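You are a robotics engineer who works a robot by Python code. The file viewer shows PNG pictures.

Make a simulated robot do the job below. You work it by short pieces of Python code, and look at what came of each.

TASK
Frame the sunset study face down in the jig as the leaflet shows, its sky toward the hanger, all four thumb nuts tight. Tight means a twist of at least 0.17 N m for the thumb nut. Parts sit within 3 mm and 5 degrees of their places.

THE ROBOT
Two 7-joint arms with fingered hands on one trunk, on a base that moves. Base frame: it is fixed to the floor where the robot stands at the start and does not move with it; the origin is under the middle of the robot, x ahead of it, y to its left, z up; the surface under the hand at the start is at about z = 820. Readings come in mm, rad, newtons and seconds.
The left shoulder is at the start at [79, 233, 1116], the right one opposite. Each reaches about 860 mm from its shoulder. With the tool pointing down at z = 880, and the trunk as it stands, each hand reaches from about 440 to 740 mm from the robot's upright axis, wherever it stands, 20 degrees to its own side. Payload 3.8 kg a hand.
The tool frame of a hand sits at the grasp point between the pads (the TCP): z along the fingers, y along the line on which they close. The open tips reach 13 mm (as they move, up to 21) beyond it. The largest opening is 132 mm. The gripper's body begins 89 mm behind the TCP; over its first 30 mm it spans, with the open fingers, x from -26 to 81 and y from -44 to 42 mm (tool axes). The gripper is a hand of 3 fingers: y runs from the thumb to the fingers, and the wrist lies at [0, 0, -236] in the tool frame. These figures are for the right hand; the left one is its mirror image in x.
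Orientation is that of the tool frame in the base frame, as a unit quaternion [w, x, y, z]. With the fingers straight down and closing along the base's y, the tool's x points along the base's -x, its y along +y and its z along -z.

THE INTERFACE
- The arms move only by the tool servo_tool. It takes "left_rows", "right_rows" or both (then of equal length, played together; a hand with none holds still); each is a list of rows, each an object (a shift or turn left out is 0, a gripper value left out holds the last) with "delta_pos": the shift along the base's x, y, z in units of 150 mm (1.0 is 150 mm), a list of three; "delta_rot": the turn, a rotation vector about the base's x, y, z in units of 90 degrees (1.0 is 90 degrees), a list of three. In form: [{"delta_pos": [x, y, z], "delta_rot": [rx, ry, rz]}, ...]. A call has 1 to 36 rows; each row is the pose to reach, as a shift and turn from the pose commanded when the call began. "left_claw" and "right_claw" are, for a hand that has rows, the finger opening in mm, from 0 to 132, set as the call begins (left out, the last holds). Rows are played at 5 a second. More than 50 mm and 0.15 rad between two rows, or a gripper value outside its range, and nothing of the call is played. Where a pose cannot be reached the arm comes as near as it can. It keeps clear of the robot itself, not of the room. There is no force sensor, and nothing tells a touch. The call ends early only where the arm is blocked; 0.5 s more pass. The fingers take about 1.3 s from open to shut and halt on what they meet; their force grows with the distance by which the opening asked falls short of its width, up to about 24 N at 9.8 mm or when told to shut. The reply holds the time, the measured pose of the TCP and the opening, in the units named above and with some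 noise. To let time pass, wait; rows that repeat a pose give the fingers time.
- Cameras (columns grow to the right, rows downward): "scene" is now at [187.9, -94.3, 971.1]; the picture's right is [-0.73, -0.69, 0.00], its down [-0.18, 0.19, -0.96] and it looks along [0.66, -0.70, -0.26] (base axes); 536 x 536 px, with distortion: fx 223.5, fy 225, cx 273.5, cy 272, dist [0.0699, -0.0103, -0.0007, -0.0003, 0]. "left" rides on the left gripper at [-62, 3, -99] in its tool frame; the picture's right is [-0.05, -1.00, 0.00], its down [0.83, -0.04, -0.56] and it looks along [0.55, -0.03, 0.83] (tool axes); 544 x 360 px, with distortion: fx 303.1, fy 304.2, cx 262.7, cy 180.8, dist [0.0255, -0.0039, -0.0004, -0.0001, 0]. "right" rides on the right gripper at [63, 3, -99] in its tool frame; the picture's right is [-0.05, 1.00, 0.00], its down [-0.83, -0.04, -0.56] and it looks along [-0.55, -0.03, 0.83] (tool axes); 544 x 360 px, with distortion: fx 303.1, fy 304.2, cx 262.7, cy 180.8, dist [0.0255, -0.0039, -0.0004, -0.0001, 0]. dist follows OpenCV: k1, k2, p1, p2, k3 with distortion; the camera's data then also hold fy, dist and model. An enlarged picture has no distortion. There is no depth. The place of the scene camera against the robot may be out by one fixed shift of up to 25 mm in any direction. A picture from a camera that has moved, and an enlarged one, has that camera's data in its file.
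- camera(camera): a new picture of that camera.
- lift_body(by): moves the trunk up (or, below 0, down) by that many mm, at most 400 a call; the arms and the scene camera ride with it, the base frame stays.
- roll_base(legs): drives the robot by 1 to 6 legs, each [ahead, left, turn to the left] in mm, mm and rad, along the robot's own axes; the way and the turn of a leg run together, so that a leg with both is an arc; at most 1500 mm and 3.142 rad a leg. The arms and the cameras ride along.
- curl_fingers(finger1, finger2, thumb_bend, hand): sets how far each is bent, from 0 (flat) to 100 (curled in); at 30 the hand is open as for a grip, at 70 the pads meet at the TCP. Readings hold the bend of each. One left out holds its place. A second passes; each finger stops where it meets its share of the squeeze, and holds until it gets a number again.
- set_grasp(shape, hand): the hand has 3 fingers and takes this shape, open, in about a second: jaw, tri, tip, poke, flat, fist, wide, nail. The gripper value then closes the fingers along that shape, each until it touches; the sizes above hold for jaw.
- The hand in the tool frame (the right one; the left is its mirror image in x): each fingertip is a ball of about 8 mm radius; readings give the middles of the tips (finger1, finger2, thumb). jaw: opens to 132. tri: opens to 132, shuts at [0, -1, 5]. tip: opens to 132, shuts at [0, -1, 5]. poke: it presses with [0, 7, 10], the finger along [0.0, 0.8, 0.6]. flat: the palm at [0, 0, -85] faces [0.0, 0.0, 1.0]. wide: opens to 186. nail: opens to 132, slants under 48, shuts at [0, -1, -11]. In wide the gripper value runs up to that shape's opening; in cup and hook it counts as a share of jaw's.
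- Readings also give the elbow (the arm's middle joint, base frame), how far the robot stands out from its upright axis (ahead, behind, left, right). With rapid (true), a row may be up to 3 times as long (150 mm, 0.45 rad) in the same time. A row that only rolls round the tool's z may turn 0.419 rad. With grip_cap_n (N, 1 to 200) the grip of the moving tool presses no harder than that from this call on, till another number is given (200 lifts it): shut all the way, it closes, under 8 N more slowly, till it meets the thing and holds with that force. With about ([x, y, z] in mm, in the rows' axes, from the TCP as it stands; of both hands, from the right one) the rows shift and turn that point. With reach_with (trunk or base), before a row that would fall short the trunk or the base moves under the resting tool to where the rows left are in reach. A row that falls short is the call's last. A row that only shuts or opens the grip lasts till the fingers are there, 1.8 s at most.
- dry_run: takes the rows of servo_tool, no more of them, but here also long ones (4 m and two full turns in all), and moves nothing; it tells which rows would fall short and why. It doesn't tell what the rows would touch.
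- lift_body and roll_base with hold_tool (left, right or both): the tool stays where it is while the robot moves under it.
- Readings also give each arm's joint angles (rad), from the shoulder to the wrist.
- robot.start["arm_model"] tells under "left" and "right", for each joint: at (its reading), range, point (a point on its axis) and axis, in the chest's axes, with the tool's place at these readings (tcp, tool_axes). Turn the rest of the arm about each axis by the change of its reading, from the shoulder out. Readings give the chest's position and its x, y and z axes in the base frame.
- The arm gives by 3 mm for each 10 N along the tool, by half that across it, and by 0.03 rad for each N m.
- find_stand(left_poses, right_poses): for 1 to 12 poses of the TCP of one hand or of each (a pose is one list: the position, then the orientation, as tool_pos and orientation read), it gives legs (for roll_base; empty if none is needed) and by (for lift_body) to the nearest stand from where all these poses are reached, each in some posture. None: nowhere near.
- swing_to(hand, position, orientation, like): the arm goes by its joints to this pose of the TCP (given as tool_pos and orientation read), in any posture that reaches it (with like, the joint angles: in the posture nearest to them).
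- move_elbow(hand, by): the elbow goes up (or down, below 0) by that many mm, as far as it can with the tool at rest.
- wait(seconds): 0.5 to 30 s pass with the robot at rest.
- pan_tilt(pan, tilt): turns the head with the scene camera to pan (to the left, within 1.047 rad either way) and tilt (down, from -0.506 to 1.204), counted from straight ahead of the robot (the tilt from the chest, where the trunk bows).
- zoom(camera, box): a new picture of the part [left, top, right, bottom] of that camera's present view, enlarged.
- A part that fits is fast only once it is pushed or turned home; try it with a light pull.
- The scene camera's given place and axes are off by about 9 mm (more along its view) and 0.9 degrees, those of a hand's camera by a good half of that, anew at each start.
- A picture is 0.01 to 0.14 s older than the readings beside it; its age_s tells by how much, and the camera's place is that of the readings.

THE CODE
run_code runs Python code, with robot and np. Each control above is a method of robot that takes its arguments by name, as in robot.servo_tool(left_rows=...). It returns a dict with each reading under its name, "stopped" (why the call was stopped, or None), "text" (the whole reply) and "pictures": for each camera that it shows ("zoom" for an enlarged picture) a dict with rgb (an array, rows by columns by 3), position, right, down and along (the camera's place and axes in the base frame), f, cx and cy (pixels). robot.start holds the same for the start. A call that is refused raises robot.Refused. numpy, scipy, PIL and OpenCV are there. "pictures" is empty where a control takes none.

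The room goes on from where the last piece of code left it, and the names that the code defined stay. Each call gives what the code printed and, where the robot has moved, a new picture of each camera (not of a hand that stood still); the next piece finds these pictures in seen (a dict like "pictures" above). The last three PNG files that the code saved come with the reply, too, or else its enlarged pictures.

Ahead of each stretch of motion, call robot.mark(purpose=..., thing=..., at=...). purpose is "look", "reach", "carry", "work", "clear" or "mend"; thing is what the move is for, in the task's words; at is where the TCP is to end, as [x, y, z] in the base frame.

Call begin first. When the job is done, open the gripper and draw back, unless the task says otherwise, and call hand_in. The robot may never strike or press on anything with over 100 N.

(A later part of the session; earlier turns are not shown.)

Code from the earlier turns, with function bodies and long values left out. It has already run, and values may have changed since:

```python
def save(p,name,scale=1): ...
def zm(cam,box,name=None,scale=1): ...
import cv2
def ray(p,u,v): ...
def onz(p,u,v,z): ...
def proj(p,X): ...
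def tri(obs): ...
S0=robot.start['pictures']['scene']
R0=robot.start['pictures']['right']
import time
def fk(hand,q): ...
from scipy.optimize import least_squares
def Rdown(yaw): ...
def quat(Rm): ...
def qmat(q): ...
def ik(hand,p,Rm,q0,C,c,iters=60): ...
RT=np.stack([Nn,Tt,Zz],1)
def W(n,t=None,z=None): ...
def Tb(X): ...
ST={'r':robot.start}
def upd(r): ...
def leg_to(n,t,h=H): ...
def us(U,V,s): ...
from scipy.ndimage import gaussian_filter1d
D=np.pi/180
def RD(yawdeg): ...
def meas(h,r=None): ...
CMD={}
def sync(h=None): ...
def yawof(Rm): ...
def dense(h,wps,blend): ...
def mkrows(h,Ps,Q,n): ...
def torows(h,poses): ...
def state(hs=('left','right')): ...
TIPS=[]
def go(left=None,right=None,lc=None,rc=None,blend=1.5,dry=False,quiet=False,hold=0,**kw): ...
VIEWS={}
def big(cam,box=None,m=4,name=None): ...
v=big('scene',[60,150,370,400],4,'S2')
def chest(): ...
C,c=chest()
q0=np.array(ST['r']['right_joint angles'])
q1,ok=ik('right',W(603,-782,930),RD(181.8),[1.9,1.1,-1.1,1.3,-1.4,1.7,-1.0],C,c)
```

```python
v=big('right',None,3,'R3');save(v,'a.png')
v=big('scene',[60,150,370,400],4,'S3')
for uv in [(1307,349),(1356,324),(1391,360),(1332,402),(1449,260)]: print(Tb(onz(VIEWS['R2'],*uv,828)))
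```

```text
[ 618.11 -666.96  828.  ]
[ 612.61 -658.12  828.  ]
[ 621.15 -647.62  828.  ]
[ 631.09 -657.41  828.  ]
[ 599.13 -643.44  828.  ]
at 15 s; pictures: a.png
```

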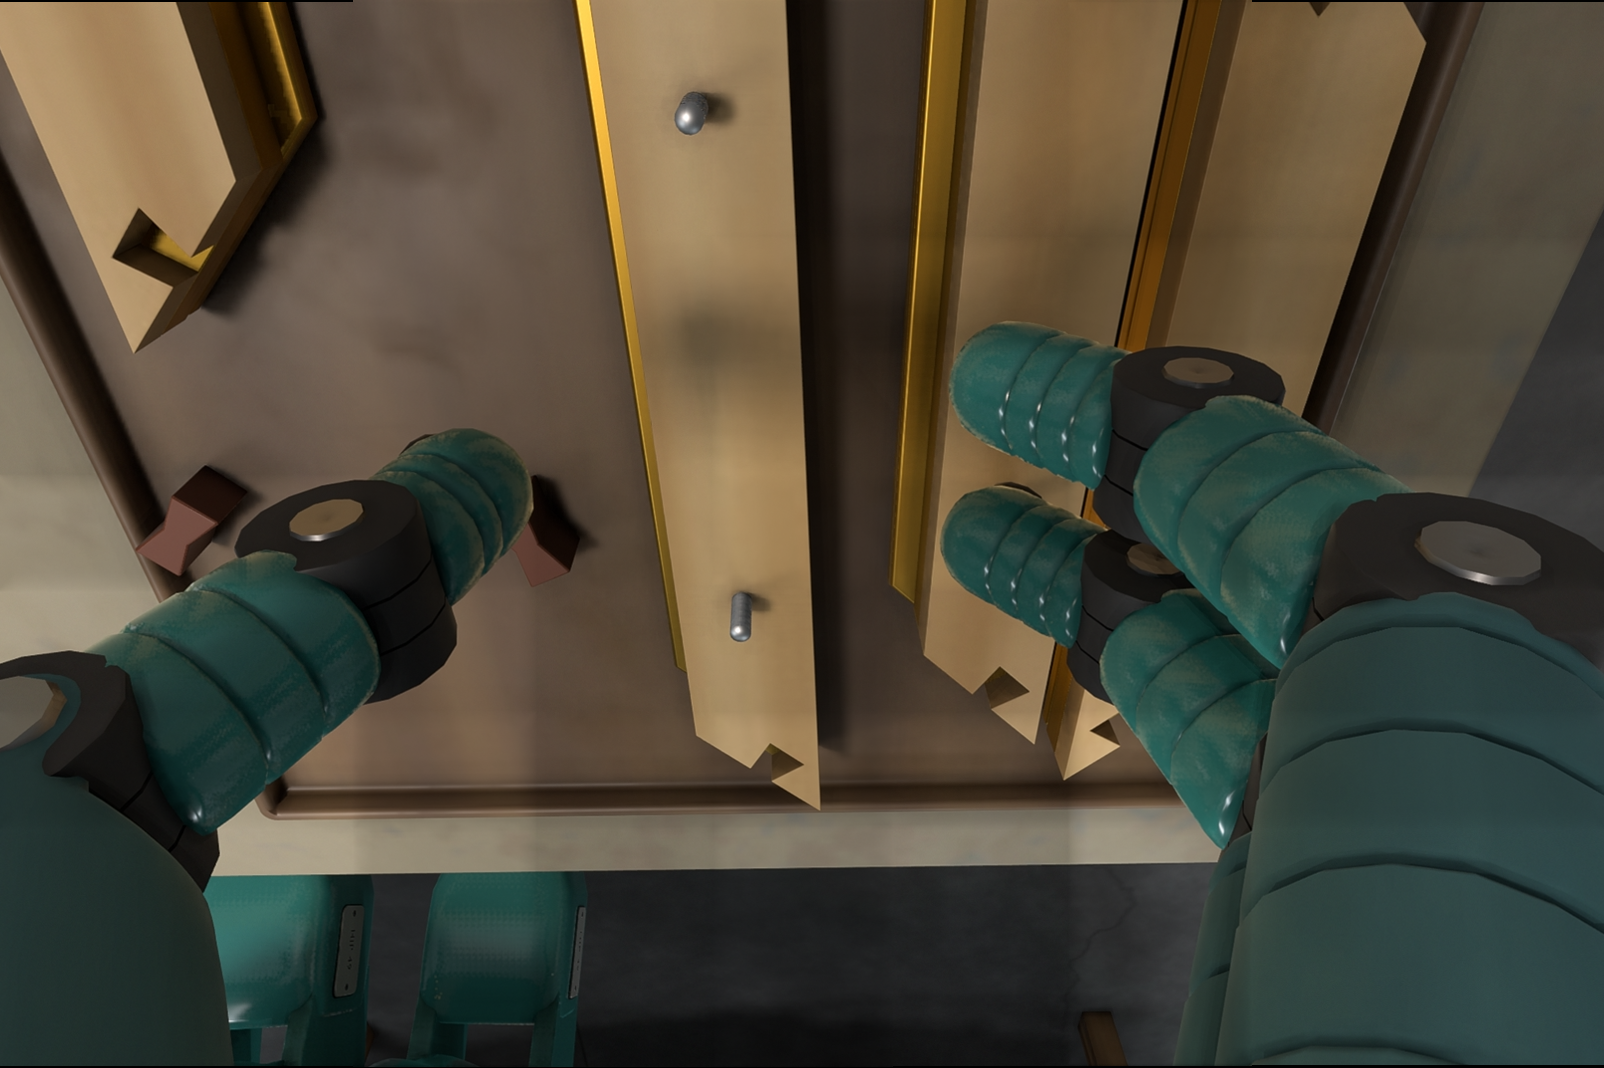

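```python
PR={}   # name -> value
SIG={}  # name -> (prior mean, sigma)
def par(n,v,sig=None,mean=None):
    PR[n]=np.atleast_1d(np.array(v,float))
    if sig is not None: SIG[n]=(np.array(PR[n] if mean is None else mean,float),np.array(sig,float))
for cam,(sr,sp) in dict(right=(0.008,4),left=(0.008,4),scene=(0.012,8)).items():
    par('cal_'+cam,np.zeros(6),[sr]*3+[sp]*3)
par('shift',np.zeros(3),10)
def cor(v,pr=None,name=None):
    """corrected camera, in TABLE coordinates"""
    pr=pr or PR
    if isinstance(v,str): name=v;v=VIEWS[v]
    d=pr['cal_'+v['cam']].copy()
    if name and 'v_'+name in pr: d=d+pr['v_'+name]
    a=np.array(v['along']);a=a/np.linalg.norm(a);rr=np.array(v['right']);rr=rr-a*(a@rr);rr/=np.linalg.norm(rr)
    Rc=np.stack([rr,np.cross(a,rr),a],1)
    pos=v['position']+Rc@d[3:]
    if v['cam']=='scene':
        hd=v['r']['robot x, y, heading'][2];s=pr['shift'];pos=pos+np.array([s[0]*np.cos(hd)-s[1]*np.sin(hd),s[0]*np.sin(hd)+s[1]*np.cos(hd),s[2]])
    Rc=RT.T@Rc@cv2.Rodrigues(d[:3])[0]
    o=dict(v);o.update(position=Tb(pos),right=Rc[:,0],down=Rc[:,1],along=Rc[:,2],R=Rc);return o
def pj(cv,X):
    if cv.get('dist') is not None: return proj(cv,X)
    c=(np.atleast_2d(X)-cv['position'])@cv['R'];return c[:,:2]/c[:,2:]*cv['f']+[cv['cx'],cv['cy']]
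def solve(keys,resf,loss='soft_l1',fs=1.5,cov=False):
    keys=list(keys);sz=[len(PR[k]) for k in keys];ed=np.r_[0,np.cumsum(sz)]
    def unp(x):
        pr=dict(PR)
        for k,a,b in zip(keys,ed[:-1],ed[1:]):pr[k]=x[a:b]
        return pr
    def f(x):
        pr=unp(x);r=resf(pr)
        r=np.sign(r)*fs*np.sqrt(np.log1p((r/fs)**2)) if loss else r
        return np.concatenate([r]+[(pr[k]-SIG[k][0])/SIG[k][1] for k in keys if k in SIG])
    s=least_squares(f,np.concatenate([PR[k] for k in keys]),x_scale='jac',method='trf',max_nfev=40)
    PR.update({k:unp(s.x)[k].copy() for k in keys})
    if cov:
        sd=np.sqrt(np.abs(np.diag(np.linalg.pinv(s.jac.T@s.jac))));return {k:sd[a:b] for k,a,b in zip(keys,ed[:-1],ed[1:])}
def Rz(deg):
    c,s=np.cos(deg*D),np.sin(deg*D);return np.array([[c,-s,0],[s,c,0],[0,0,1.]])
par('raild',[284,230,35,24.75,4.7,7,12.7,58,17.5,14],[5,5,2,2,1,1,1,3,2,3])  # Llong,Lshort,w,s0,a,b,d,stud x,stud y,stud top centre
par('ztop',828,20)
def rail_local(pr,long):
    Ll,Ls,w,s0,a,b,d,sx,sy,sh=pr['raild'];L=Ll if long else Ls
    m=np.array([-1,1,0])/2**.5;nn=np.array([-1,-1,0])/2**.5;tip=np.array([L/2,0,0.])
    e=np.array([tip,tip+m*(s0-a),tip+m*(s0-b)+nn*d,tip+m*(s0+b)+nn*d,tip+m*(s0+a),[L/2-w,w,0]])
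    return np.vstack([e,(e*[-1,1,1])[::-1],[[sx,sy,sh],[-sx,sy,sh]]])   # 0..11 outline, 12,13 studs
def rail_pts(pr,k):
    n,t,a=pr[k][:3];z=pr[k][3] if len(pr[k])>3 else pr['ztop'][0]
    return rail_local(pr,k[0]=='L')@Rz(a).T+[n,t,z]
par('L1',[603,-799,1.8]);par('L2',[631,-868,-0.4]);par('S2',[590,-880,179.4]);par('S1',[730,-653,180])
def idx(k,nm):
    i={'of':0,'if':5,'in':6,'on':11,'sf':12,'sn':13}[nm]
    if k[0]=='S': i={0:11,5:6,6:5,11:0}[i]
    return i
PK={'R1':{'L1':dict(on=(581,313),**{'in':(685,395),'if':(691,777)},of=(618,829),sn=(644,522),sf=(654,731)),
 'L2':{'on':(409,386),'in':(511,460),'if':(534,822),'of':(466,868),'sn':(473,584),'sf':(491,779)},
 'S2':{'on':(373,354),'in':(288,434),'if':(342,730),'of':(430,778)},'S1':{'on':(959,619),'in':(865,681),'if':(834,902),'of':(898,940)}},
'R2':{'L1':{'of':(749,748),'if':(877,645),'sf':(803,512)},'L2':{'of':(499,820),'if':(604,734),'sn':(354,44),'sf':(496,624)},'S1':{'on':(1449,260),'of':(1186,950),'if':(1100,888)}},
'R3':{'L1':{'on':(820,809),'in':(696,735),'sf':(690,119),'sn':(741,631)},'L2':{'on':(1034,743),'in':(924,655)},'S2':{'on':(1064,779),'if':(1425,43)},'S1':{'on':(136,352),'in':(236,181)}},
'S1':{'L1':{'on':(788,247),'in':(665,249),'if':(427,149),'of':(457,127),'sn':(628,183),'sf':(495,137)},'L2':{'on':(841,193),'in':(738,195),'if':(520,116),'of':(541,99),'sn':(701,142),'sf':(582,106)},
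 'S1':{'on':(263,249),'in':(326,208),'if':(229,142),'of':(143,143)},'S2':{'on':(880,197),'in':(875,164),'if':(684,113),'of':(610,113)}}}
def resp(pr):
    out=[]
    for vn,d in PK.items():
        cv=cor(vn,pr)
        for k,pp in d.items():
            X=rail_pts(pr,k)[[idx(k,n) for n in pp]]
            out.append((pj(cv,X)-np.array(list(pp.values()))).ravel())
    return np.concatenate(out)
VS=[0.001]*3+[0.3]*3
for n in VIEWS: par('v_'+n,np.zeros(6),VS)
keys=['cal_right','cal_scene','shift','raild','ztop','L1','L2','S1','S2']+['v_'+n for n in PK]
solve(keys,resp,loss=None);sd=solve(keys,resp,cov=True)
np.set_printoptions(precision=3)
for k in keys: print(k,PR[k],sd[k])
print(np.round(resp(PR),1))
```

```text
cal_right [0.005 0.005 0.    3.977 1.216 3.585] [0.001 0.001 0.002 0.385 2.116 3.121]
cal_scene [ 0.001 -0.017  0.002  3.77  -5.868  0.982] [0.002 0.003 0.002 6.267 6.413 6.278]
shift [-1.593 -6.884  8.438] [6.275 6.312 6.674]
raild [267.976 217.355  32.799  24.75    4.7     7.     12.7    55.19   16.903  12.34 ] [0.554 0.509 0.114 2.    1.    1.    1.    0.16  0.136 0.191]
ztop [848.878] [3.782]
L1 [ 583.224 -792.692    2.216] [0.25  0.271 0.128]
L2 [ 609.326 -856.879   -0.116] [0.319 0.323 0.13 ]
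S1 [ 702.432 -654.332  180.594] [0.511 0.479 0.147]
S2 [ 569.836 -867.501  179.804] [0.34  0.32  0.153]
v_R1 [ 0.001  0.     0.     0.023 -0.207 -0.006] [0.001 0.001 0.001 0.297 0.286 0.296]
v_R2 [-0.     0.    -0.    -0.01   0.219  0.004] [0.001 0.001 0.001 0.296 0.275 0.265]
v_R3 [-0.    -0.     0.     0.01  -0.005  0.022] [0.001 0.001 0.001 0.3   0.283 0.26 ]
v_S1 [ 0.    -0.     0.     0.005 -0.008  0.001] [0.001 0.001 0.001 0.3   0.3   0.3  ]
[ 0.6  0.3 -0.1 -5.7  0.1 -0.3 -0.1 -0.6  0.9 -1.4 -0.4 -0.4 -0.8  0.7 -0.1  0.3  0.5 -0.2 -0.3  0.8  0.3 -1.   0.6  0.2 -0.9 -1.5  0.   1.7  1.5
 -0.7 -0.5  0.1  0.1 -0.1  0.2 -0.1 -0.1  1.2 -1.5  0.6  0.2  0.2 -0.4  0.   0.1  0.7  0.4 -0.2 -0.1 -1.1  0.1  0.6 -0.7  0.3  0.2 -0.8  0.7 -0.
 -0.6  0.2  0.2  1.   0.9  0.1  0.3 -0.1 -0.2 -0.2 -0.4  0.7 -0.2  0.2 -0.4 -0.7 -0.2 -0.  -0.8  0.3  1.2 -0.8 -0.7 -0.6  2.   0.2 -0.5  0.7 -1.1
 -0.2 -1.1  0.3  0.7 -0.2 -0.1  1.   0.5 -0.2 -0.2  1.2  0.7  0.3  0.4 -0.1  0.1 -0.7  1.8  0.4 -0.6 -0.5 -1.  -0.2 -0.  -0.3 -0.  -1.3 -2.2  0.4
  2.4 -0.4  1.   0.1]
at 15 s; pictures: none, as the robot has not moved
```

```python
def tipsW(r,h,nominal=True):
    p,Rm=meas(h,r);T=np.array(r[h+'_fingertips'],float)
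    return Tb(T@Rm.T+p)
def teal(im):
    im=cv2.GaussianBlur(im.astype(np.float32),(0,0),0.8)
    return (im[...,1]+im[...,2]-2*im[...,0])/(im.sum(2)+30)
from scipy.ndimage import map_coordinates
def tip_edges(vn,h,i,angs,thr=0.08):
    v=VIEWS[vn];cv=cor(vn);X=tipsW(v['r'],h)[i];c=pj(cv,X)[0];rp=8*cv['f']/((X-cv['position'])@cv['along'])
    T=teal(v['rgb']);out=[]
    for a in angs:
        d=np.array([np.cos(a*D),np.sin(a*D)]);s=np.arange(rp*0.5,rp*1.7,0.25);pts=c+s[:,None]*d
        t=map_coordinates(T,[pts[:,1],pts[:,0]],order=1);j=np.where(t>thr)[0]
        if len(j) and j[-1]<len(s)-2: out.append(pts[j[-1]])
    return np.array(out),c
def crop(v,c,hw,s=1,pts=None,lines=None,hh=None,gain=1):
    hh=hh or hw
    M=np.array([[s,0,-(c[0]-hw)*s],[0,s,-(c[1]-hh)*s]],float)
    im=cv2.warpAffine(v['rgb'],M,(int(2*hw*s),int(2*hh*s)),flags=cv2.INTER_CUBIC)
    if gain!=1: im=(255*(im/255.)**(1/gain)).astype(np.uint8)
    im=np.ascontiguousarray(im)
    f=lambda p:tuple(int(round(x*16)) for x in np.clip(M@[p[0],p[1],1],-1e5,1e5))
    for p in (pts if pts is not None else []): cv2.circle(im,f(p),24,(255,0,0),-1,cv2.LINE_AA,4)
    for l in (lines or []):
        for a,b in zip(l[:-1],l[1:]): cv2.line(im,f(a),f(b),(255,0,255),1,cv2.LINE_AA,4)
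    return im
TE=[('R3','right',0,range(110,290,8)),('R3','right',1,range(110,245,8)),('R3','right',2,range(-95,45,8)),('S2','right',0,range(-40,60,10)),('S2','right',2,range(90,200,10)),('S3','right',2,range(-40,60,10))]
ims=[];TED=[]
for vn,h,i,an in TE:
    e,c_=tip_edges(vn,h,i,an);TED.append((vn,h,i,e))
    hw=100 if vn[0]=='R' else 40
    ims.append(crop(VIEWS[vn],c_,hw,200/hw,pts=list(e)+[c_],gain=1.5))
save(np.vstack([np.hstack(ims[:3]),np.hstack(ims[3:])]),'a.png')
```

```text
at 15 s; pictures: a.png
```

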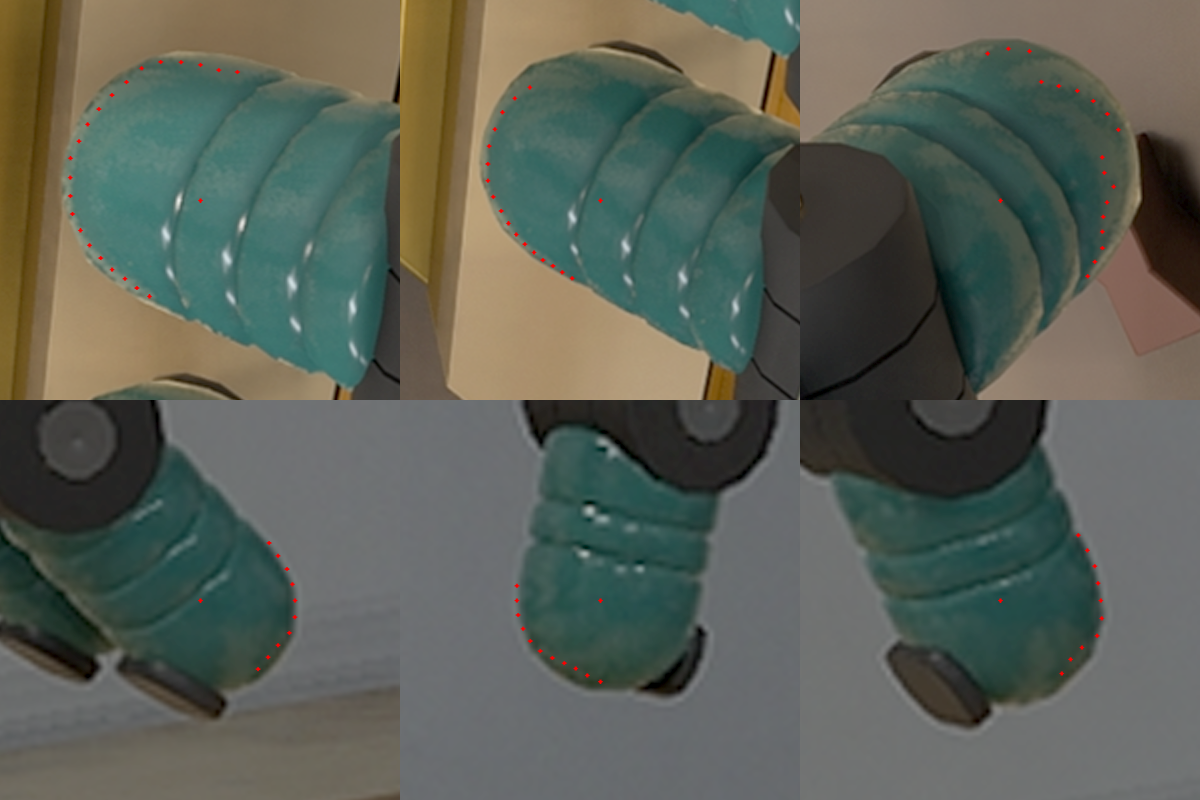

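```python
def tip_edges(vn,h,i,angs):
    v=VIEWS[vn];cv=cor(vn);X=tipsW(v['r'],h)[i];c=pj(cv,X)[0];rp=8*cv['f']/((X-cv['position'])@cv['along'])
    im=cv2.GaussianBlur(v['rgb'].astype(np.float32),(0,0),0.8);T=teal(v['rgb']);out=[]
    for a in angs:
        d=np.array([np.cos(a*D),np.sin(a*D)]);s=np.arange(rp*0.5,rp*1.9,0.25);pts=c+s[:,None]*d
        t=map_coordinates(T,[pts[:,1],pts[:,0]],order=1);j=np.where(t>0.08)[0]
        if not len(j) or j[-1]>len(s)-5: continue
        col=np.stack([map_coordinates(im[...,k],[pts[:,1],pts[:,0]],order=1) for k in range(3)],1)
        g=np.linalg.norm(np.gradient(col,axis=0),axis=1);a0=max(j[-1]-8,0);a1=j[-1]+int(rp*1.2)
        out.append(pts[a0+np.argmax(g[a0:a1])])
    return np.array(out),c
TED=[]
for vn,h,i,an in TE:
    e,c_=tip_edges(vn,h,i,an);TED.append((vn,h,i,e))
par('tipm',[8.3,0,0],[1,1.5,1.5]) # radius, inward shift, down shift
def rest(pr):
    out=[]
    for vn,h,i,e in TED:
        cv=cor(vn,pr);r=VIEWS[vn]['r'];p,Rm=meas(h,r);T=np.array(r[h+'_fingertips'][i],float)
        T[0]=np.round(T[0]/12)*12
        T+=[0,-np.sign(T[1])*pr['tipm'][1],pr['tipm'][2]];X=Tb(Rm@T+p)-cv['position']
        d=np.c_[(e-[cv['cx'],cv['cy']])/cv['f'],np.ones(len(e))]@cv['R'].T;d/=np.linalg.norm(d,axis=1)[:,None]
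        out.append((np.linalg.norm(np.cross(d,X),axis=1)-pr['tipm'][0])/0.7)
    return np.concatenate(out)
PK['R1']['L1']['in']=(685,390)
PK['S2']={'L1':{'on':(789,600),'in':(666,603),'if':(426,502),'of':(457,480),'sn':(628,536),'sf':(495,490)},'L2':{'on':(842,547),'in':(739,549),'if':(520,469),'of':(541,452)},'S1':{'on':(262,603),'in':(326,562),'if':(229,495),'of':(143,496)}}
keys=['cal_right','cal_scene','shift','raild','ztop','L1','L2','S1','S2','tipm']+['v_'+n for n in list(PK)+['S3']]
sd=solve(keys,lambda pr:np.r_[resp(pr),rest(pr)],cov=True)
for k in keys: print(k,PR[k],sd[k])
print(np.round(rest(PR)*.7,1))
```

```text
cal_right [0.007 0.005 0.    3.886 2.717 2.206] [0.001 0.001 0.002 0.348 0.843 1.222]
cal_scene [ 0.003 -0.02   0.002  3.966 -5.966  1.502] [0.002 0.002 0.001 6.259 6.274 6.261]
shift [-1.198 -7.595  8.406] [6.268 6.285 6.318]
raild [267.528 216.761  32.78   24.75    4.7     7.     12.7    55.082  16.883  12.402] [0.503 0.458 0.107 2.    1.    1.    1.    0.148 0.132 0.171]
ztop [850.723] [1.42]
L1 [ 582.779 -792.564    2.23 ] [0.201 0.18  0.114]
L2 [ 608.886 -856.637   -0.075] [0.257 0.243 0.116]
S1 [ 701.606 -654.433  180.532] [0.437 0.359 0.131]
S2 [ 569.626 -867.403  179.749] [0.292 0.267 0.141]
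tipm [7.732 0.53  0.277] [0.203 0.297 1.394]
v_R1 [ 0.     0.     0.     0.041 -0.192 -0.056] [0.001 0.001 0.001 0.292 0.284 0.295]
v_R2 [ 0.     0.    -0.     0.101 -0.15  -0.134] [0.001 0.001 0.001 0.253 0.249 0.255]
v_R3 [-0.    -0.     0.    -0.12   0.357  0.203] [0.001 0.001 0.001 0.254 0.259 0.249]
v_S1 [ 0.001  0.    -0.     0.106 -0.245 -0.067] [0.001 0.001 0.001 0.266 0.267 0.285]
v_S2 [-0.     0.     0.     0.004  0.116  0.095] [0.001 0.001 0.001 0.264 0.266 0.285]
v_S3 [-0.001 -0.001 -0.    -0.105  0.121 -0.026] [0.001 0.001 0.001 0.277 0.281 0.296]
[-0.1 -0.6 -0.9 -0.2 -0.2  1.3  0.6  0.1 -0.3 -0.2 -0.1 -0.1  0.5 -0.1 -0.   0.  -0.1 -0.2 -0.4 -0.  -0.  -0.3 -0.  -0.3 -0.5 -0.5 -0.6 -0.7 -0.6
 -0.5 -0.6  0.9 -0.4  0.4  0.6  1.   0.   0.2  0.4  0.9  0.8  0.7  0.4  0.4  0.3  0.3 -0.4 -0.2 -0.   0.   0.1  0.3  0.2  1.1 -0.1  0.2  0.6  0.2
 -0.1 -0.1 -0.1 -0.1 -0.2 -0.3 -0.4 -0.5 -0.4  0.  -0.2 -0.3 -0.3 -0.3 -0.2  0.  -0.2  0.1  0.3  0.7  1.   0.6  0.1 -0.1 -0.   0.  -0.2 -0.   0.
  0.1]
at 15 s; pictures: none, as the robot has not moved
```

```python
def grip(h,w,n=1,**kw):
    a={h+'_rows':[{'delta_pos':[0,0,0],'delta_rot':[0,0,0]}]*n,h+'_claw':w}
    r=upd(robot.servo_tool(**a,**kw));TIPS.append((h,r[h+'_shape'],r[h+'_grip_width'],r[h+'_fingertips']));state([h]);return r
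def railmid(k):
    n,t,a=PR[k][:3];return np.array([n,t,0])+Rz(a)@[0,PR['raild'][2]/2,0]
m=railmid('L1');print(m)
robot.mark(purpose='reach',thing='first long rail',at=list(W(m[0],m[1],846.3)))
go(right=[([m[0],m[1],885],182.2,25),([m[0],m[1],846.3],182.2,14)],rc=42)
v=big('scene',[150,220,310,340],5,'S4');save(v,'a.png')
```

```text
[ 582.141 -776.186    0.   ]
right pos [ 582.674 -776.928  860.9  ] yaw -178.12 z-axis [   1.2   -2.6 -100. ] err [ 0.533 -0.742 14.6  ] [-1.49  -0.687 -0.314] grip 43.4 jaw 
   tips [[11.8, 28.5, 3.8], [-12.2, 27.9, 3.1], [0.1, -30.7, 4.0]] q [1.651, 1.281, -1.183, 1.59, -1.56, 1.522, -0.908] elbow [ 335. -940. 1114.]
t 16.5 base [  30.413 -470.897] head 0.004 chest z 1098.8 stopped None
at 16 s; pictures: scene, right, a.png
```

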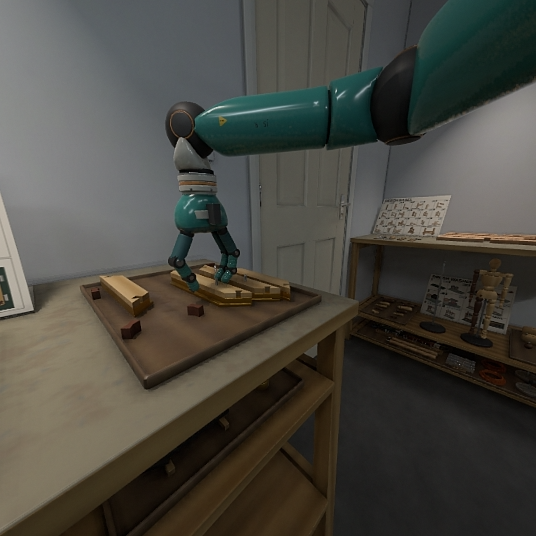

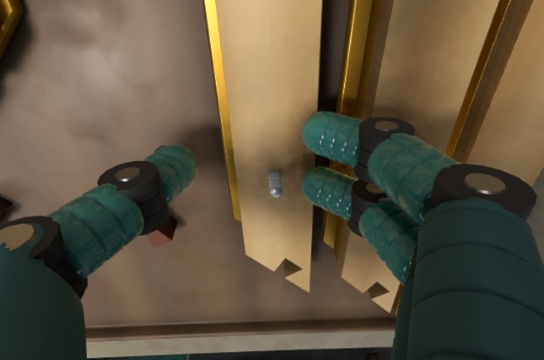

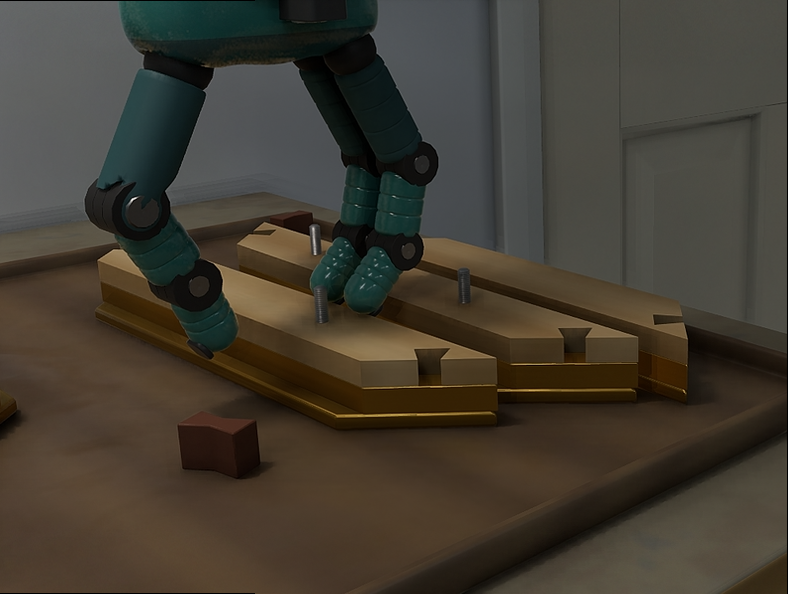

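```python
v=big('right',None,3,'R4')
for n in ('R4','S4'): par('v_'+n,np.zeros(6),VS)
def outline(k,pr=None):
    X=rail_pts(pr or PR,k);return np.vstack([X[:12],X[:1]])
def over(vn,polys,pts=None,s=1,gain=1,box=None):
    v=VIEWS[vn];cv=cor(vn);h,w=v['rgb'].shape[:2]
    c,hw,hh=((w/2,h/2),w/2,h/2) if box is None else (((box[0]+box[2])/2,(box[1]+box[3])/2),(box[2]-box[0])/2,(box[3]-box[1])/2)
    L=[]
    for P_ in polys:
        P_=np.array(P_,float)
        Q=np.vstack([np.linspace(a,b,8) for a,b in zip(P_[:-1],P_[1:])]);Q=Q[(Q-cv['position'])@cv['along']>15]
        if len(Q)>1:L.append(pj(cv,Q))
    return crop(v,c,hw,s,pts=None if pts is None else pj(cv,np.array(pts,float)),lines=L,hh=hh,gain=gain)
save(over('R4',[outline(k) for k in ('L1','L2','S1','S2')],tipsW(ST['r'],'right')),'a.png')
save(over('S4',[outline(k) for k in ('L1','L2','S1','S2')],tipsW(ST['r'],'right'),s=1.6,gain=1.4),'b.png')
print(tipsW(ST['r'],'right'))
```

```text
[[ 595.446 -805.111  857.985]
 [ 571.432 -805.287  858.403]
 [ 581.816 -746.356  856.092]]
at 16 s; pictures: a.png, b.png
```

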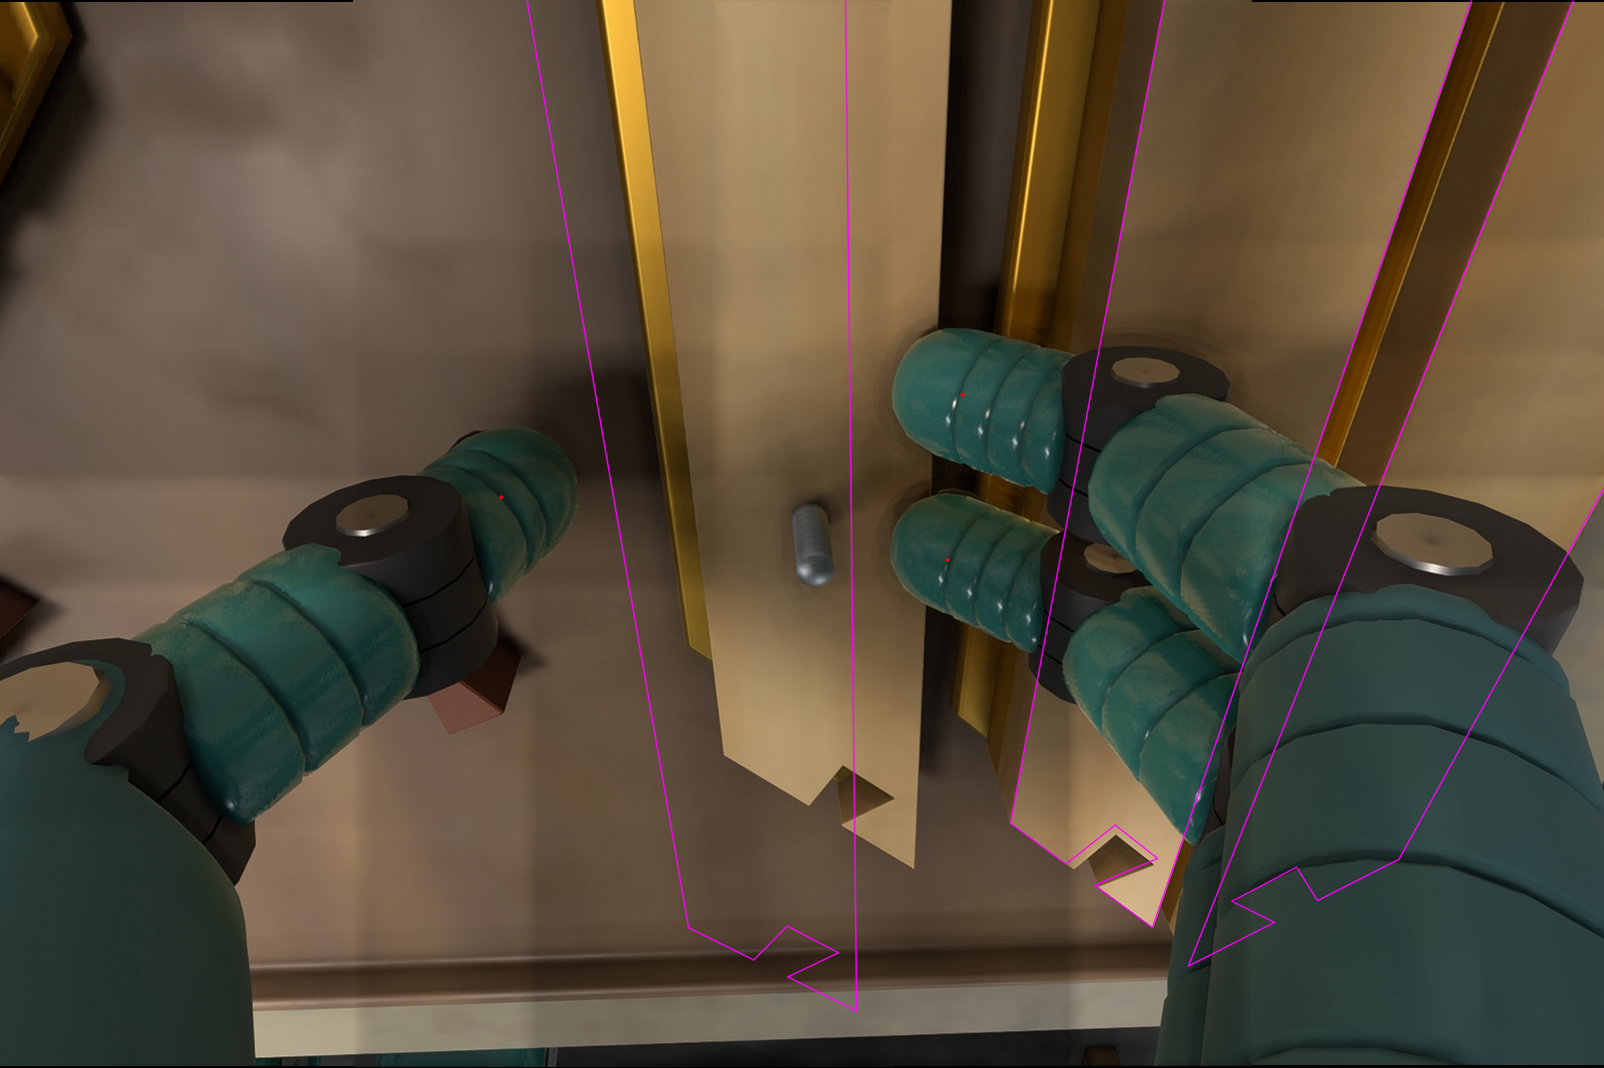

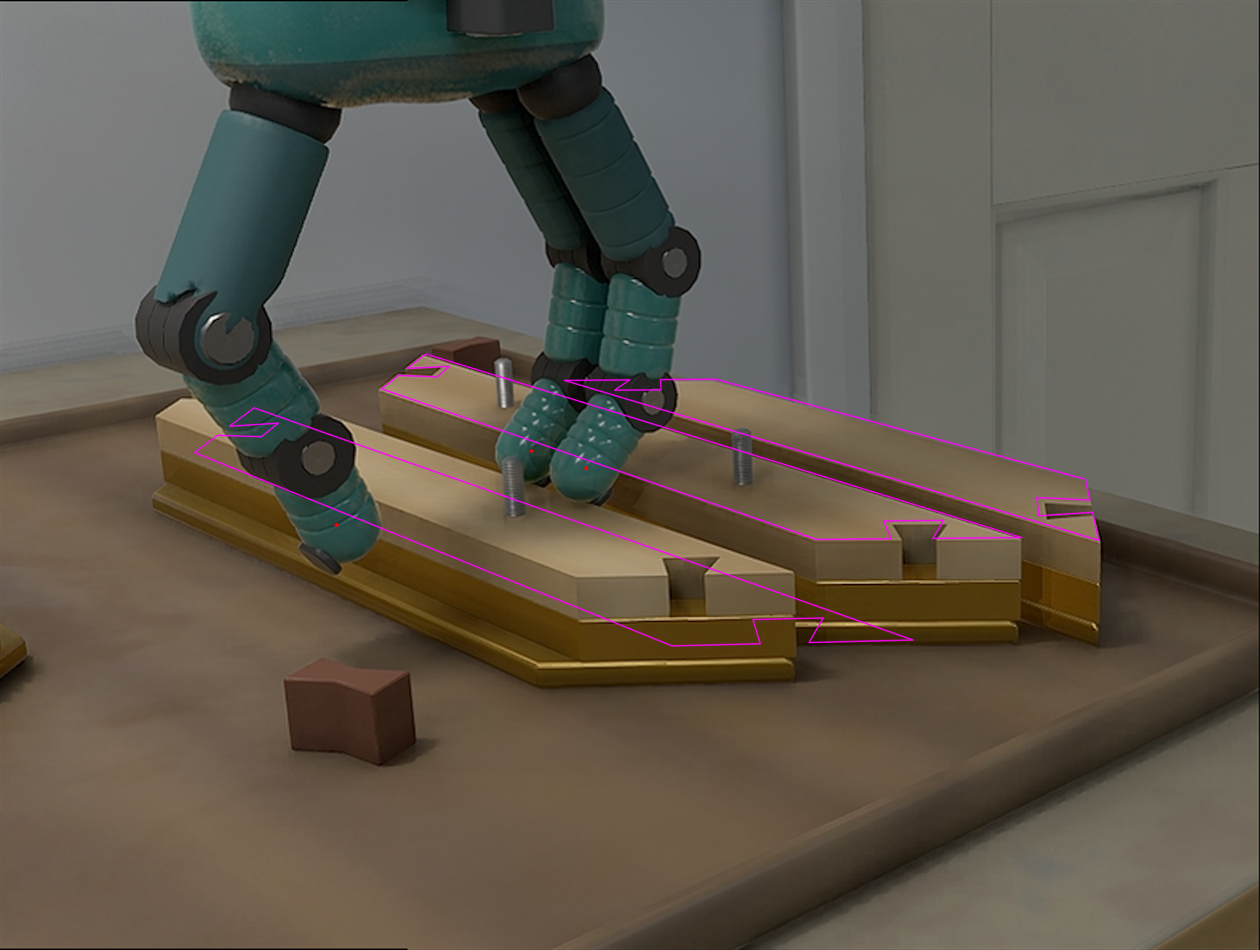

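```python
def find_edges(vn,segs,rng=6,step=8,margin=0.08,mask_teal=True,minmag=4,sig=0.9):
    """segs: list of (A,B) 3D table coords. returns list of (seg index, points)"""
    v=VIEWS[vn];cv=cor(vn)
    if '_b' not in v or v.get('_sig')!=sig:
        v['_b']=cv2.GaussianBlur(v['rgb'].astype(np.float32),(0,0),sig);v['_sig']=sig
        v['_t']=cv2.dilate(((teal(v['rgb'])>0.3)&(v['rgb'][...,2].astype(int)>0.86*v['rgb'][...,1])).astype(np.uint8),np.ones((9,9),np.uint8))
    im=v['_b'];h,w=im.shape[:2];out=[]
    for si,(A,B) in enumerate(segs):
        Q=np.linspace(A,B,60);Q=Q[(Q-cv['position'])@cv['along']>20]
        if len(Q)<2: continue
        a,b=pj(cv,Q[[0,-1]]);L=np.linalg.norm(b-a)
        if L<8: continue
        d=(b-a)/L;n=np.array([-d[1],d[0]]);m=min(max(L*margin,3),12)
        ts=np.arange(m,L-m+1e-6,max(step if L>60 else 3,1));c=a+ts[:,None]*d
        c=c[(c[:,0]>rng+4)&(c[:,0]<w-rng-4)&(c[:,1]>rng+4)&(c[:,1]<h-rng-4)]
        if mask_teal and len(c): c=c[v['_t'][c[:,1].astype(int),c[:,0].astype(int)]==0]
        if not len(c): continue
        if len(c)>25: c=c[np.linspace(0,len(c)-1,25).astype(int)]
        s=np.arange(-rng-1,rng+1.01,0.25)
        col=0
        for o in (-1,0,1):
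            pts=c[:,None,:]+s[None,:,None]*n+o*d
            col=col+np.stack([map_coordinates(im[...,k],[pts[...,1],pts[...,0]],order=1) for k in range(3)],-1)/3
        g=np.linalg.norm(col[:,4:]-col[:,:-4],axis=2);ss=s[2:-2];g=gaussian_filter1d(g,1.5,axis=1)
        j=g.argmax(1);ok=(j>0)&(j<len(ss)-1)&(g.max(1)>minmag)
        if ok.any(): out.append((si,c[ok]+ss[j[ok]][:,None]*n))
    return out
def edge_res(cv,segs,found):
    out=[]
    for si,p in found:
        A,B=segs[si];nl=np.cross(A-cv['position'],B-cv['position'])@cv['R'];nl=nl/np.hypot(nl[0],nl[1])
        out.append((p[:,0]-cv['cx'])*nl[0]+(p[:,1]-cv['cy'])*nl[1]+cv['f']*nl[2])
    return np.concatenate(out) if out else np.zeros(0)
def loop(X): return list(zip(X,np.roll(X,-1,0)))
def rail_segs(pr,k): return loop(rail_pts(pr,k)[:12])
def efit(keys,items,rngs=(6,3),extra=None,w=0.7,show=True):
    """items: list of (view name, segment function(pr))"""
    for rng in rngs:
        F=[find_edges(vn,fn(PR),rng) for vn,fn in items]
        def res(pr):
            cvs={vn:cor(vn,pr) for vn in set(i[0] for i in items)}
            r=[edge_res(cvs[vn],fn(pr),f)*w for (vn,fn),f in zip(items,F)]
            if extra: r.append(extra(pr))
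            return np.concatenate(r)
        sd=solve(keys,res,fs=0.8,cov=True)
    if show:
        for (vn,fn),f in zip(items,F):
            r=edge_res(cor(vn),fn(PR),f);print(vn,len(r),'med|r| %.2f'%np.median(np.abs(r)) if len(r) else '',end='; ')
        print()
        for k in keys:
            if not k.startswith('v_'):print(k,PR[k],'+-',sd[k])
    return F
def pfit(keys,obs):
    """obs: list of (view, point function(pr), pixel list)"""
    def res(pr): return np.concatenate([(pj(cor(vn,pr),fn(pr))-np.array(px)).ravel() for vn,fn,px in obs])
    solve(keys,res,loss=None);print([ (k,PR[k]) for k in keys],'res',res(PR).round(1))
par('L1b',PR['L1']+[45,-10,0])
pfit(['L1b'],[('R4',lambda pr:rail_pts(pr,'L1b')[[11,6,13]],[(914,867),(724,755),(815,570)]),('S4',lambda pr:rail_pts(pr,'L1b')[[11,6,5]],np.array([(793,573),(578,577),(157,412)])/1.6)])
def rs(*ks): return lambda pr:sum([rail_segs(pr,k) for k in ks],[])
items=[(vn,rs('L1','L2','S1','S2')) for vn in ('R1','R2','R3','S1','S2','S3')]+[(vn,rs('L1b','L2','S1','S2')) for vn in ('R4','S4')]
keys=['cal_right','cal_scene','shift','raild','ztop','L1','L1b','L2','S1','S2','tipm']+['v_'+i[0] for i in items]
t0=time.time();F=efit(keys,items,rngs=(8,4,2.5),extra=rest);print(time.time()-t0)
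print(PR['L1b']-PR['L1'])
save(over('R4',[outline(k) for k in ('L1b','L2','S1','S2')],s=0.7),'a.png')
```

```text
[('L1b', array([ 629.567, -801.633,    2.325]))] res [-0.2  2.1  0.5  1.1 -0.2 -1.5  0.3 -1.8 -1.2 -1.1  0.2  1.5]
R1 575 med|r| 0.02; R2 395 med|r| 0.05; R3 383 med|r| 0.02; S1 402 med|r| 0.01; S2 404 med|r| 0.01; S3 401 med|r| 0.01; R4 210 med|r| 0.03; S4 300 med|r| 0.04; 
cal_right [ 0.007  0.006 -0.001  3.899  2.733  2.289] +- [0.001 0.001 0.001 0.233 0.802 1.198]
cal_scene [ 0.004 -0.017  0.001  3.356 -6.003  1.648] +- [0.001 0.002 0.001 6.252 6.268 6.25 ]
shift [-0.825 -7.092  8.453] +- [6.254 6.262 6.305]
raild [267.751 217.681  32.947  23.169   3.875   6.394  11.164  58.     17.5    14.   ] +- [0.335 0.283 0.048 0.053 0.054 0.054 0.039 3.    2.    3.   ]
ztop [850.838] +- [1.409]
L1 [ 582.997 -792.551    2.344] +- [0.165 0.118 0.085]
L1b [ 629.875 -801.734    2.351] +- [0.205 0.162 0.096]
L2 [ 609.19  -856.688   -0.001] +- [0.196 0.163 0.087]
S1 [ 701.639 -653.894  180.639] +- [0.33  0.259 0.091]
S2 [ 569.546 -867.21   179.872] +- [0.198 0.161 0.089]
tipm [7.716 0.571 0.237] +- [0.235 0.319 1.388]
40.56700372695923
[46.879 -9.182  0.007]
at 16 s; pictures: a.png
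```

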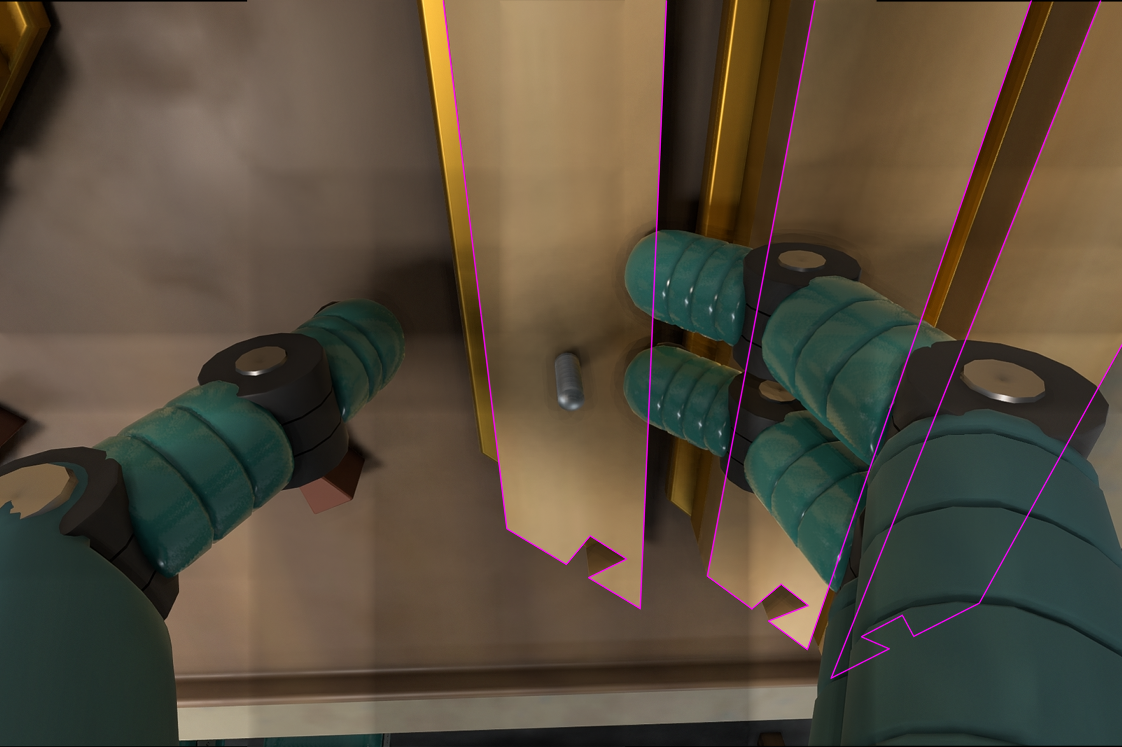

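```python
PR['raild'][7:]=[55.1,16.7,12.4]
SIG['raild']=(PR['raild'].copy(),np.array([.3,.3,.05,.05,.05,.05,.05,.2,.2,.2]))
m=railmid('L1b');print(m)
robot.mark(purpose='mend',thing='first long rail, which has shifted',at=list(W(m[0],-776,846.3)))
go(right=[([582.5,-777,869],182.3,15),([m[0],-782.6,868],182.3,22),([m[0],-782.6,853.3],182.3,7),([m[0],-776,846.3],182.3,5)],blend=0.8)
v=big('scene',[150,220,310,340],5,'S5');save(v,'a.png')
```

```text
[ 629.2   -785.274    0.   ]
right pos [ 629.435 -775.69   846.7  ] yaw -177.64 z-axis [   0.1   -0.4 -100. ] err [0.235 0.31  0.4  ] [-0.224 -0.05   0.058] grip 42.6 jaw 
   tips [[12.5, 30.7, 5.2], [-12.5, 28.4, 4.5], [0.1, -30.7, 4.0]] q [1.67, 1.148, -1.189, 1.337, -1.571, 1.524, -1.04] elbow [ 364. -908. 1099.]
t 18.7 base [  30.413 -470.897] head 0.004 chest z 1098.2 stopped None
at 19 s; pictures: scene, right, a.png
```

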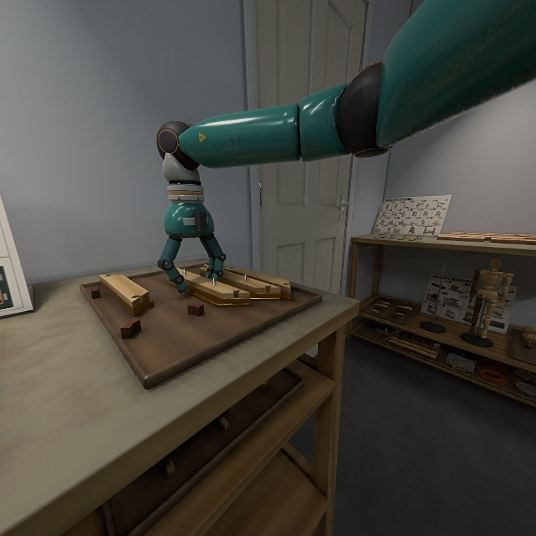

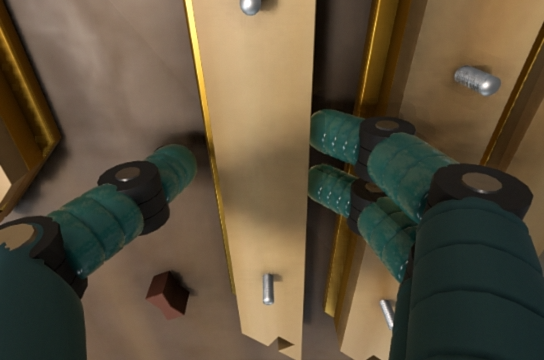

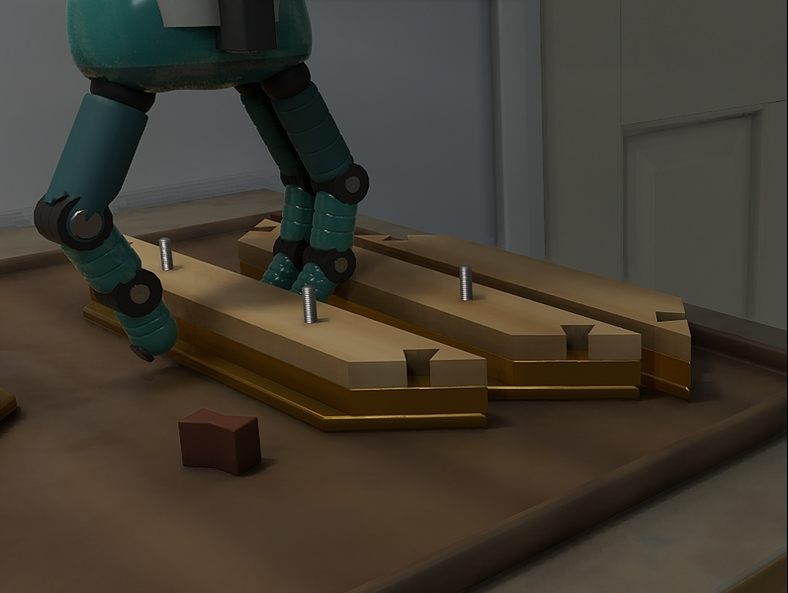

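```python
r=grip('right',0)
VIEWS['R0']=dict(R0,cam='right',r={k:v for k,v in robot.start.items() if k!='pictures'})
VIEWS['S0']=dict(S0,cam='scene',r=VIEWS['R0']['r'])
VIEWS['R0z']=dict(VIEWS['R0'],f=422.3*2,cx=387.1*2+.5,cy=248.5*2+.5,dist=None,fy=422.3*2)
for n in ('R0z','S0'): par('v_'+n,np.zeros(6),VS)
par('jig',[540,-360,838,0]) # centre n,t, z top, yaw
par('jigd',[140,165,90,63,20,109.5,134.5,16,10,2],[10,10,10,10,3,5,5,2,2,1]) # half n, half t, stop pos on long sides, on short sides, half len, pocket half n, half t, width, height, chamfer
def J(pr,X):
    n,t,z,a=pr['jig'];return np.array(X,float)@Rz(a).T+[n,t,z]
def jig_plate(pr):
    a,b=pr['jigd'][:2];return J(pr,[[-a,b,0],[a,b,0],[a,-b,0],[-a,-b,0]])
def stop(pr,side,sg):
    a,b,ul,us_,hl,pn,pt,w,h,ch=pr['jigd']
    # returns 0,1 outer top; 2,3 inner top(chamfer top); 4,5 inner bottom; 6,7 chamfer bottom
    o={'near':(-1,0),'far':(1,0),'left':(0,1),'right':(0,-1)}[side];o=np.array([*o,0.]);al=np.array([abs(o[1]),abs(o[0]),0.])
    p,u=(pn,ul) if o[0] else (pt,us_)
    return J(pr,[o*(p+d)+al*(sg*u+e*hl)+[0,0,z] for d,z in ((w,h),(ch,h),(0,0),(0,h-ch)) for e in (-1,1)])
obs=[('L2',jig_plate,[(111,157),(1424,219),(1118,1137),(276,1114)]),
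('L2',lambda pr:np.vstack([stop(pr,s,g)[:2] for s in ('left','near','far','right') for g in (-1,1)]),[(359,248),(569,256),(980,277),(1185,286),(287,1037),(272,940),(215,584),(191,429),(1124,1060),(1153,966),(1267,624),(1314,475),(430,1132),(567,1134),(838,1142),(972,1145)]),
('L2',lambda pr:np.vstack([stop(pr,'right',-1)[4:6],stop(pr,'right',1)[4:6],stop(pr,'near',1)[4:6],stop(pr,'far',1)[4:6]]),[(432,1067),(570,1070),(837,1077),(974,1080),(299,559),(283,406),(1183,594),(1225,443)]),
('R0z',lambda pr:jig_plate(pr)[:2],[(783,207),(612,674)]),
('R0z',lambda pr:np.vstack([stop(pr,'near',1)[:2],stop(pr,'left',-1)[:2],stop(pr,'left',1)[:2],stop(pr,'far',1)[:2]]),[(521,154),(635,196),(715,326),(683,414),(633,557),(611,620),(429,630),(512,650)]),
('S0',lambda pr:jig_plate(pr)[[0,1,3]],[(333,333),(262,276),(495,296)])]
pfit(['jig','jigd','cal_left','v_L2','v_R0z'],obs)
```

```text
right pos [ 627.269 -775.2    846.9  ] yaw -177.78 z-axis [   0.    -0.2 -100. ] err [-1.93  0.8   0.6 ] [-0.112 -0.025 -0.076] grip 28.9 jaw 
   tips [[11.7, 22.5, 4.6], [-12.2, 22.3, 5.0], [0.1, -21.4, 2.8]] q [1.669, 1.148, -1.189, 1.339, -1.569, 1.522, -1.04] elbow [ 364. -913. 1097.]
t 20.1 base [  30.413 -470.897] head 0.004 chest z 1098.1 stopped None
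[('jig', array([ 552.464, -351.935,  839.719,    0.042])), ('jigd', array([138.576, 163.2  ,  84.23 ,  64.6  ,  21.691, 109.405, 134.271,  16.967,  12.104,   2.   ])), ('cal_left', array([ 0.002,  0.006, -0.001,  1.624,  1.462,  0.087])), ('v_L2', array([ 0.   ,  0.   , -0.   ,  0.009,  0.008,  0.   ])), ('v_R0z', array([-0.001,  0.001,  0.   ,  0.052,  0.192,  0.142]))] res [-0.4  1.4  0.4  1.8 -1.3  0.9 -0.2  2.5 -0.8 -0.4  0.1  1.2  0.4 -1.   0.3 -0.6  0.5  0.1  0.1 -0.5  1.2  1.2  0.4 -0.7  0.1 -0.   1.8 -0.4 -1.6
  0.8  0.1 -0.3 -0.2 -0.1  0.2  1.3 -1.4  0.1 -0.5  0.5  0.8 -1.8  0.  -1.1  1.9 -0.9 -0.4 -0.3  0.3 -0.9 -1.9 -1.8  0.2 -1.9  0.1  0.9  1.1  2.3
  0.9  1.   0.1  0.1 -1.3 -0.5 -1.2  0.7  0.6 -0.9  0.4  0.1  0.8 -1.1  0.2 -0.7 -0.8 -0.1  2.2  0.4 -1.6 -0.2  1.7  0.1]
at 20 s; pictures: scene, right
```

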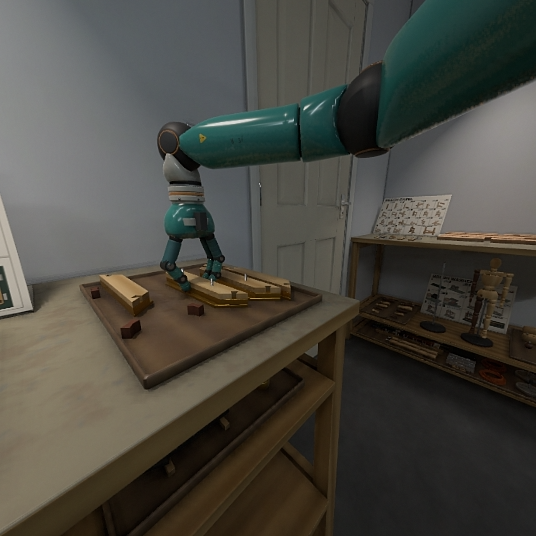

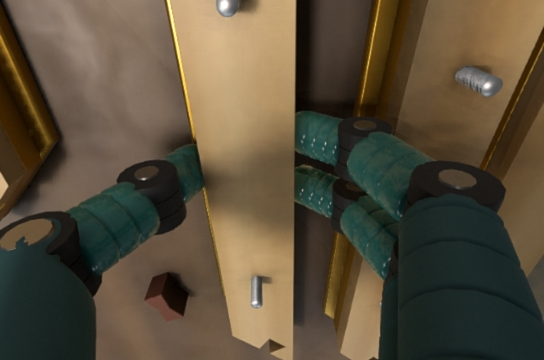

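```python
cv=cor('S4');X=rail_pts(PR,'L1b')[11]
for vv in (573,617,660,682):
    o,d=ray(cv,793/1.6,vv/1.6);s=np.linalg.norm((X-o)[:2])/np.linalg.norm(d[:2]);print((o+s*d)-X)
def reach(h,targets,base):
    b=ST['r']['robot x, y, heading'];b=Tb([b[0],b[1],0]);sh=np.array([base[0],base[1],0])-b
    for tg,yaw in targets:
        tg=np.array(tg,float)-sh;p0=Tb(CMD[h][0])
        Ps,Q=dense(h,[([p0[0],p0[1],950],None),([tg[0],tg[1],950],yaw),(tg,yaw)],0)
        r=robot.dry_run(**{h+'_rows':torows(h,mkrows(h,Ps,Q,20))});print(base,tg+sh,yaw,r['text'].split('\n')[0][:230])
tg=[([460,-352,860],90),([645,-352,860],90),([552,-235,860],181),([645,-235,860],135),([460,-235,860],135),([460,-470,860],135)]
for base in ((30,-471),(70,-380),(60,-330)):
    reach('right',tg,base)
```

```text
[ 0.122  0.148 -0.296]
[  0.324   0.394 -10.387]
[  0.524   0.638 -20.38 ]
[  0.627   0.764 -25.544]
(30, -471) [ 460. -352.  860.] 90 every row is in reach
(30, -471) [ 645. -352.  860.] 90 right hand would fall short: row 17, 18, 19, 20 (row 17: the arm is stretched; short by 30.0 mm and 0.105 rad; no clear posture reaches the last pose from here; it does with the base 100.0 mm ahead and 0.0 to the left; it does wit
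(30, -471) [ 552. -235.  860.] 181 right hand would fall short: row 17, 18, 19, 20 (row 17: the arm is stretched; short by 23.0 mm and 0.0 rad; no clear posture reaches the last pose from here; it does with the base 71.0 mm ahead and 71.0 to the left; it does with 
(30, -471) [ 645. -235.  860.] 135 right hand would fall short: row 14, 15, 16, 17, 18, 19, 20 (row 14: the arm is stretched; short by 22.0 mm and 0.035 rad; no clear posture reaches the last pose from here; it does with the base 200.0 mm ahead and 0.0 to the left;
(30, -471) [ 460. -235.  860.] 135 every row is in reach
(30, -471) [ 460. -470.  860.] 135 every row is in reach
(70, -380) [ 460. -352.  860.] 90 every row is in reach
(70, -380) [ 645. -352.  860.] 90 every row is in reach
(70, -380) [ 552. -235.  860.] 181 every row is in reach
(70, -380) [ 645. -235.  860.] 135 every row is in reach
(70, -380) [ 460. -235.  860.] 135 every row is in reach
(70, -380) [ 460. -470.  860.] 135 every row is in reach
(60, -330) [ 460. -352.  860.] 90 every row is in reach
(60, -330) [ 645. -352.  860.] 90 every row is in reach
(60, -330) [ 552. -235.  860.] 181 every row is in reach
(60, -330) [ 645. -235.  860.] 135 every row is in reach
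(60, -330) [ 460. -235.  860.] 135 every row is in reach
(60, -330) [ 460. -470.  860.] 135 every row is in reach
at 20 s; pictures: scene
```

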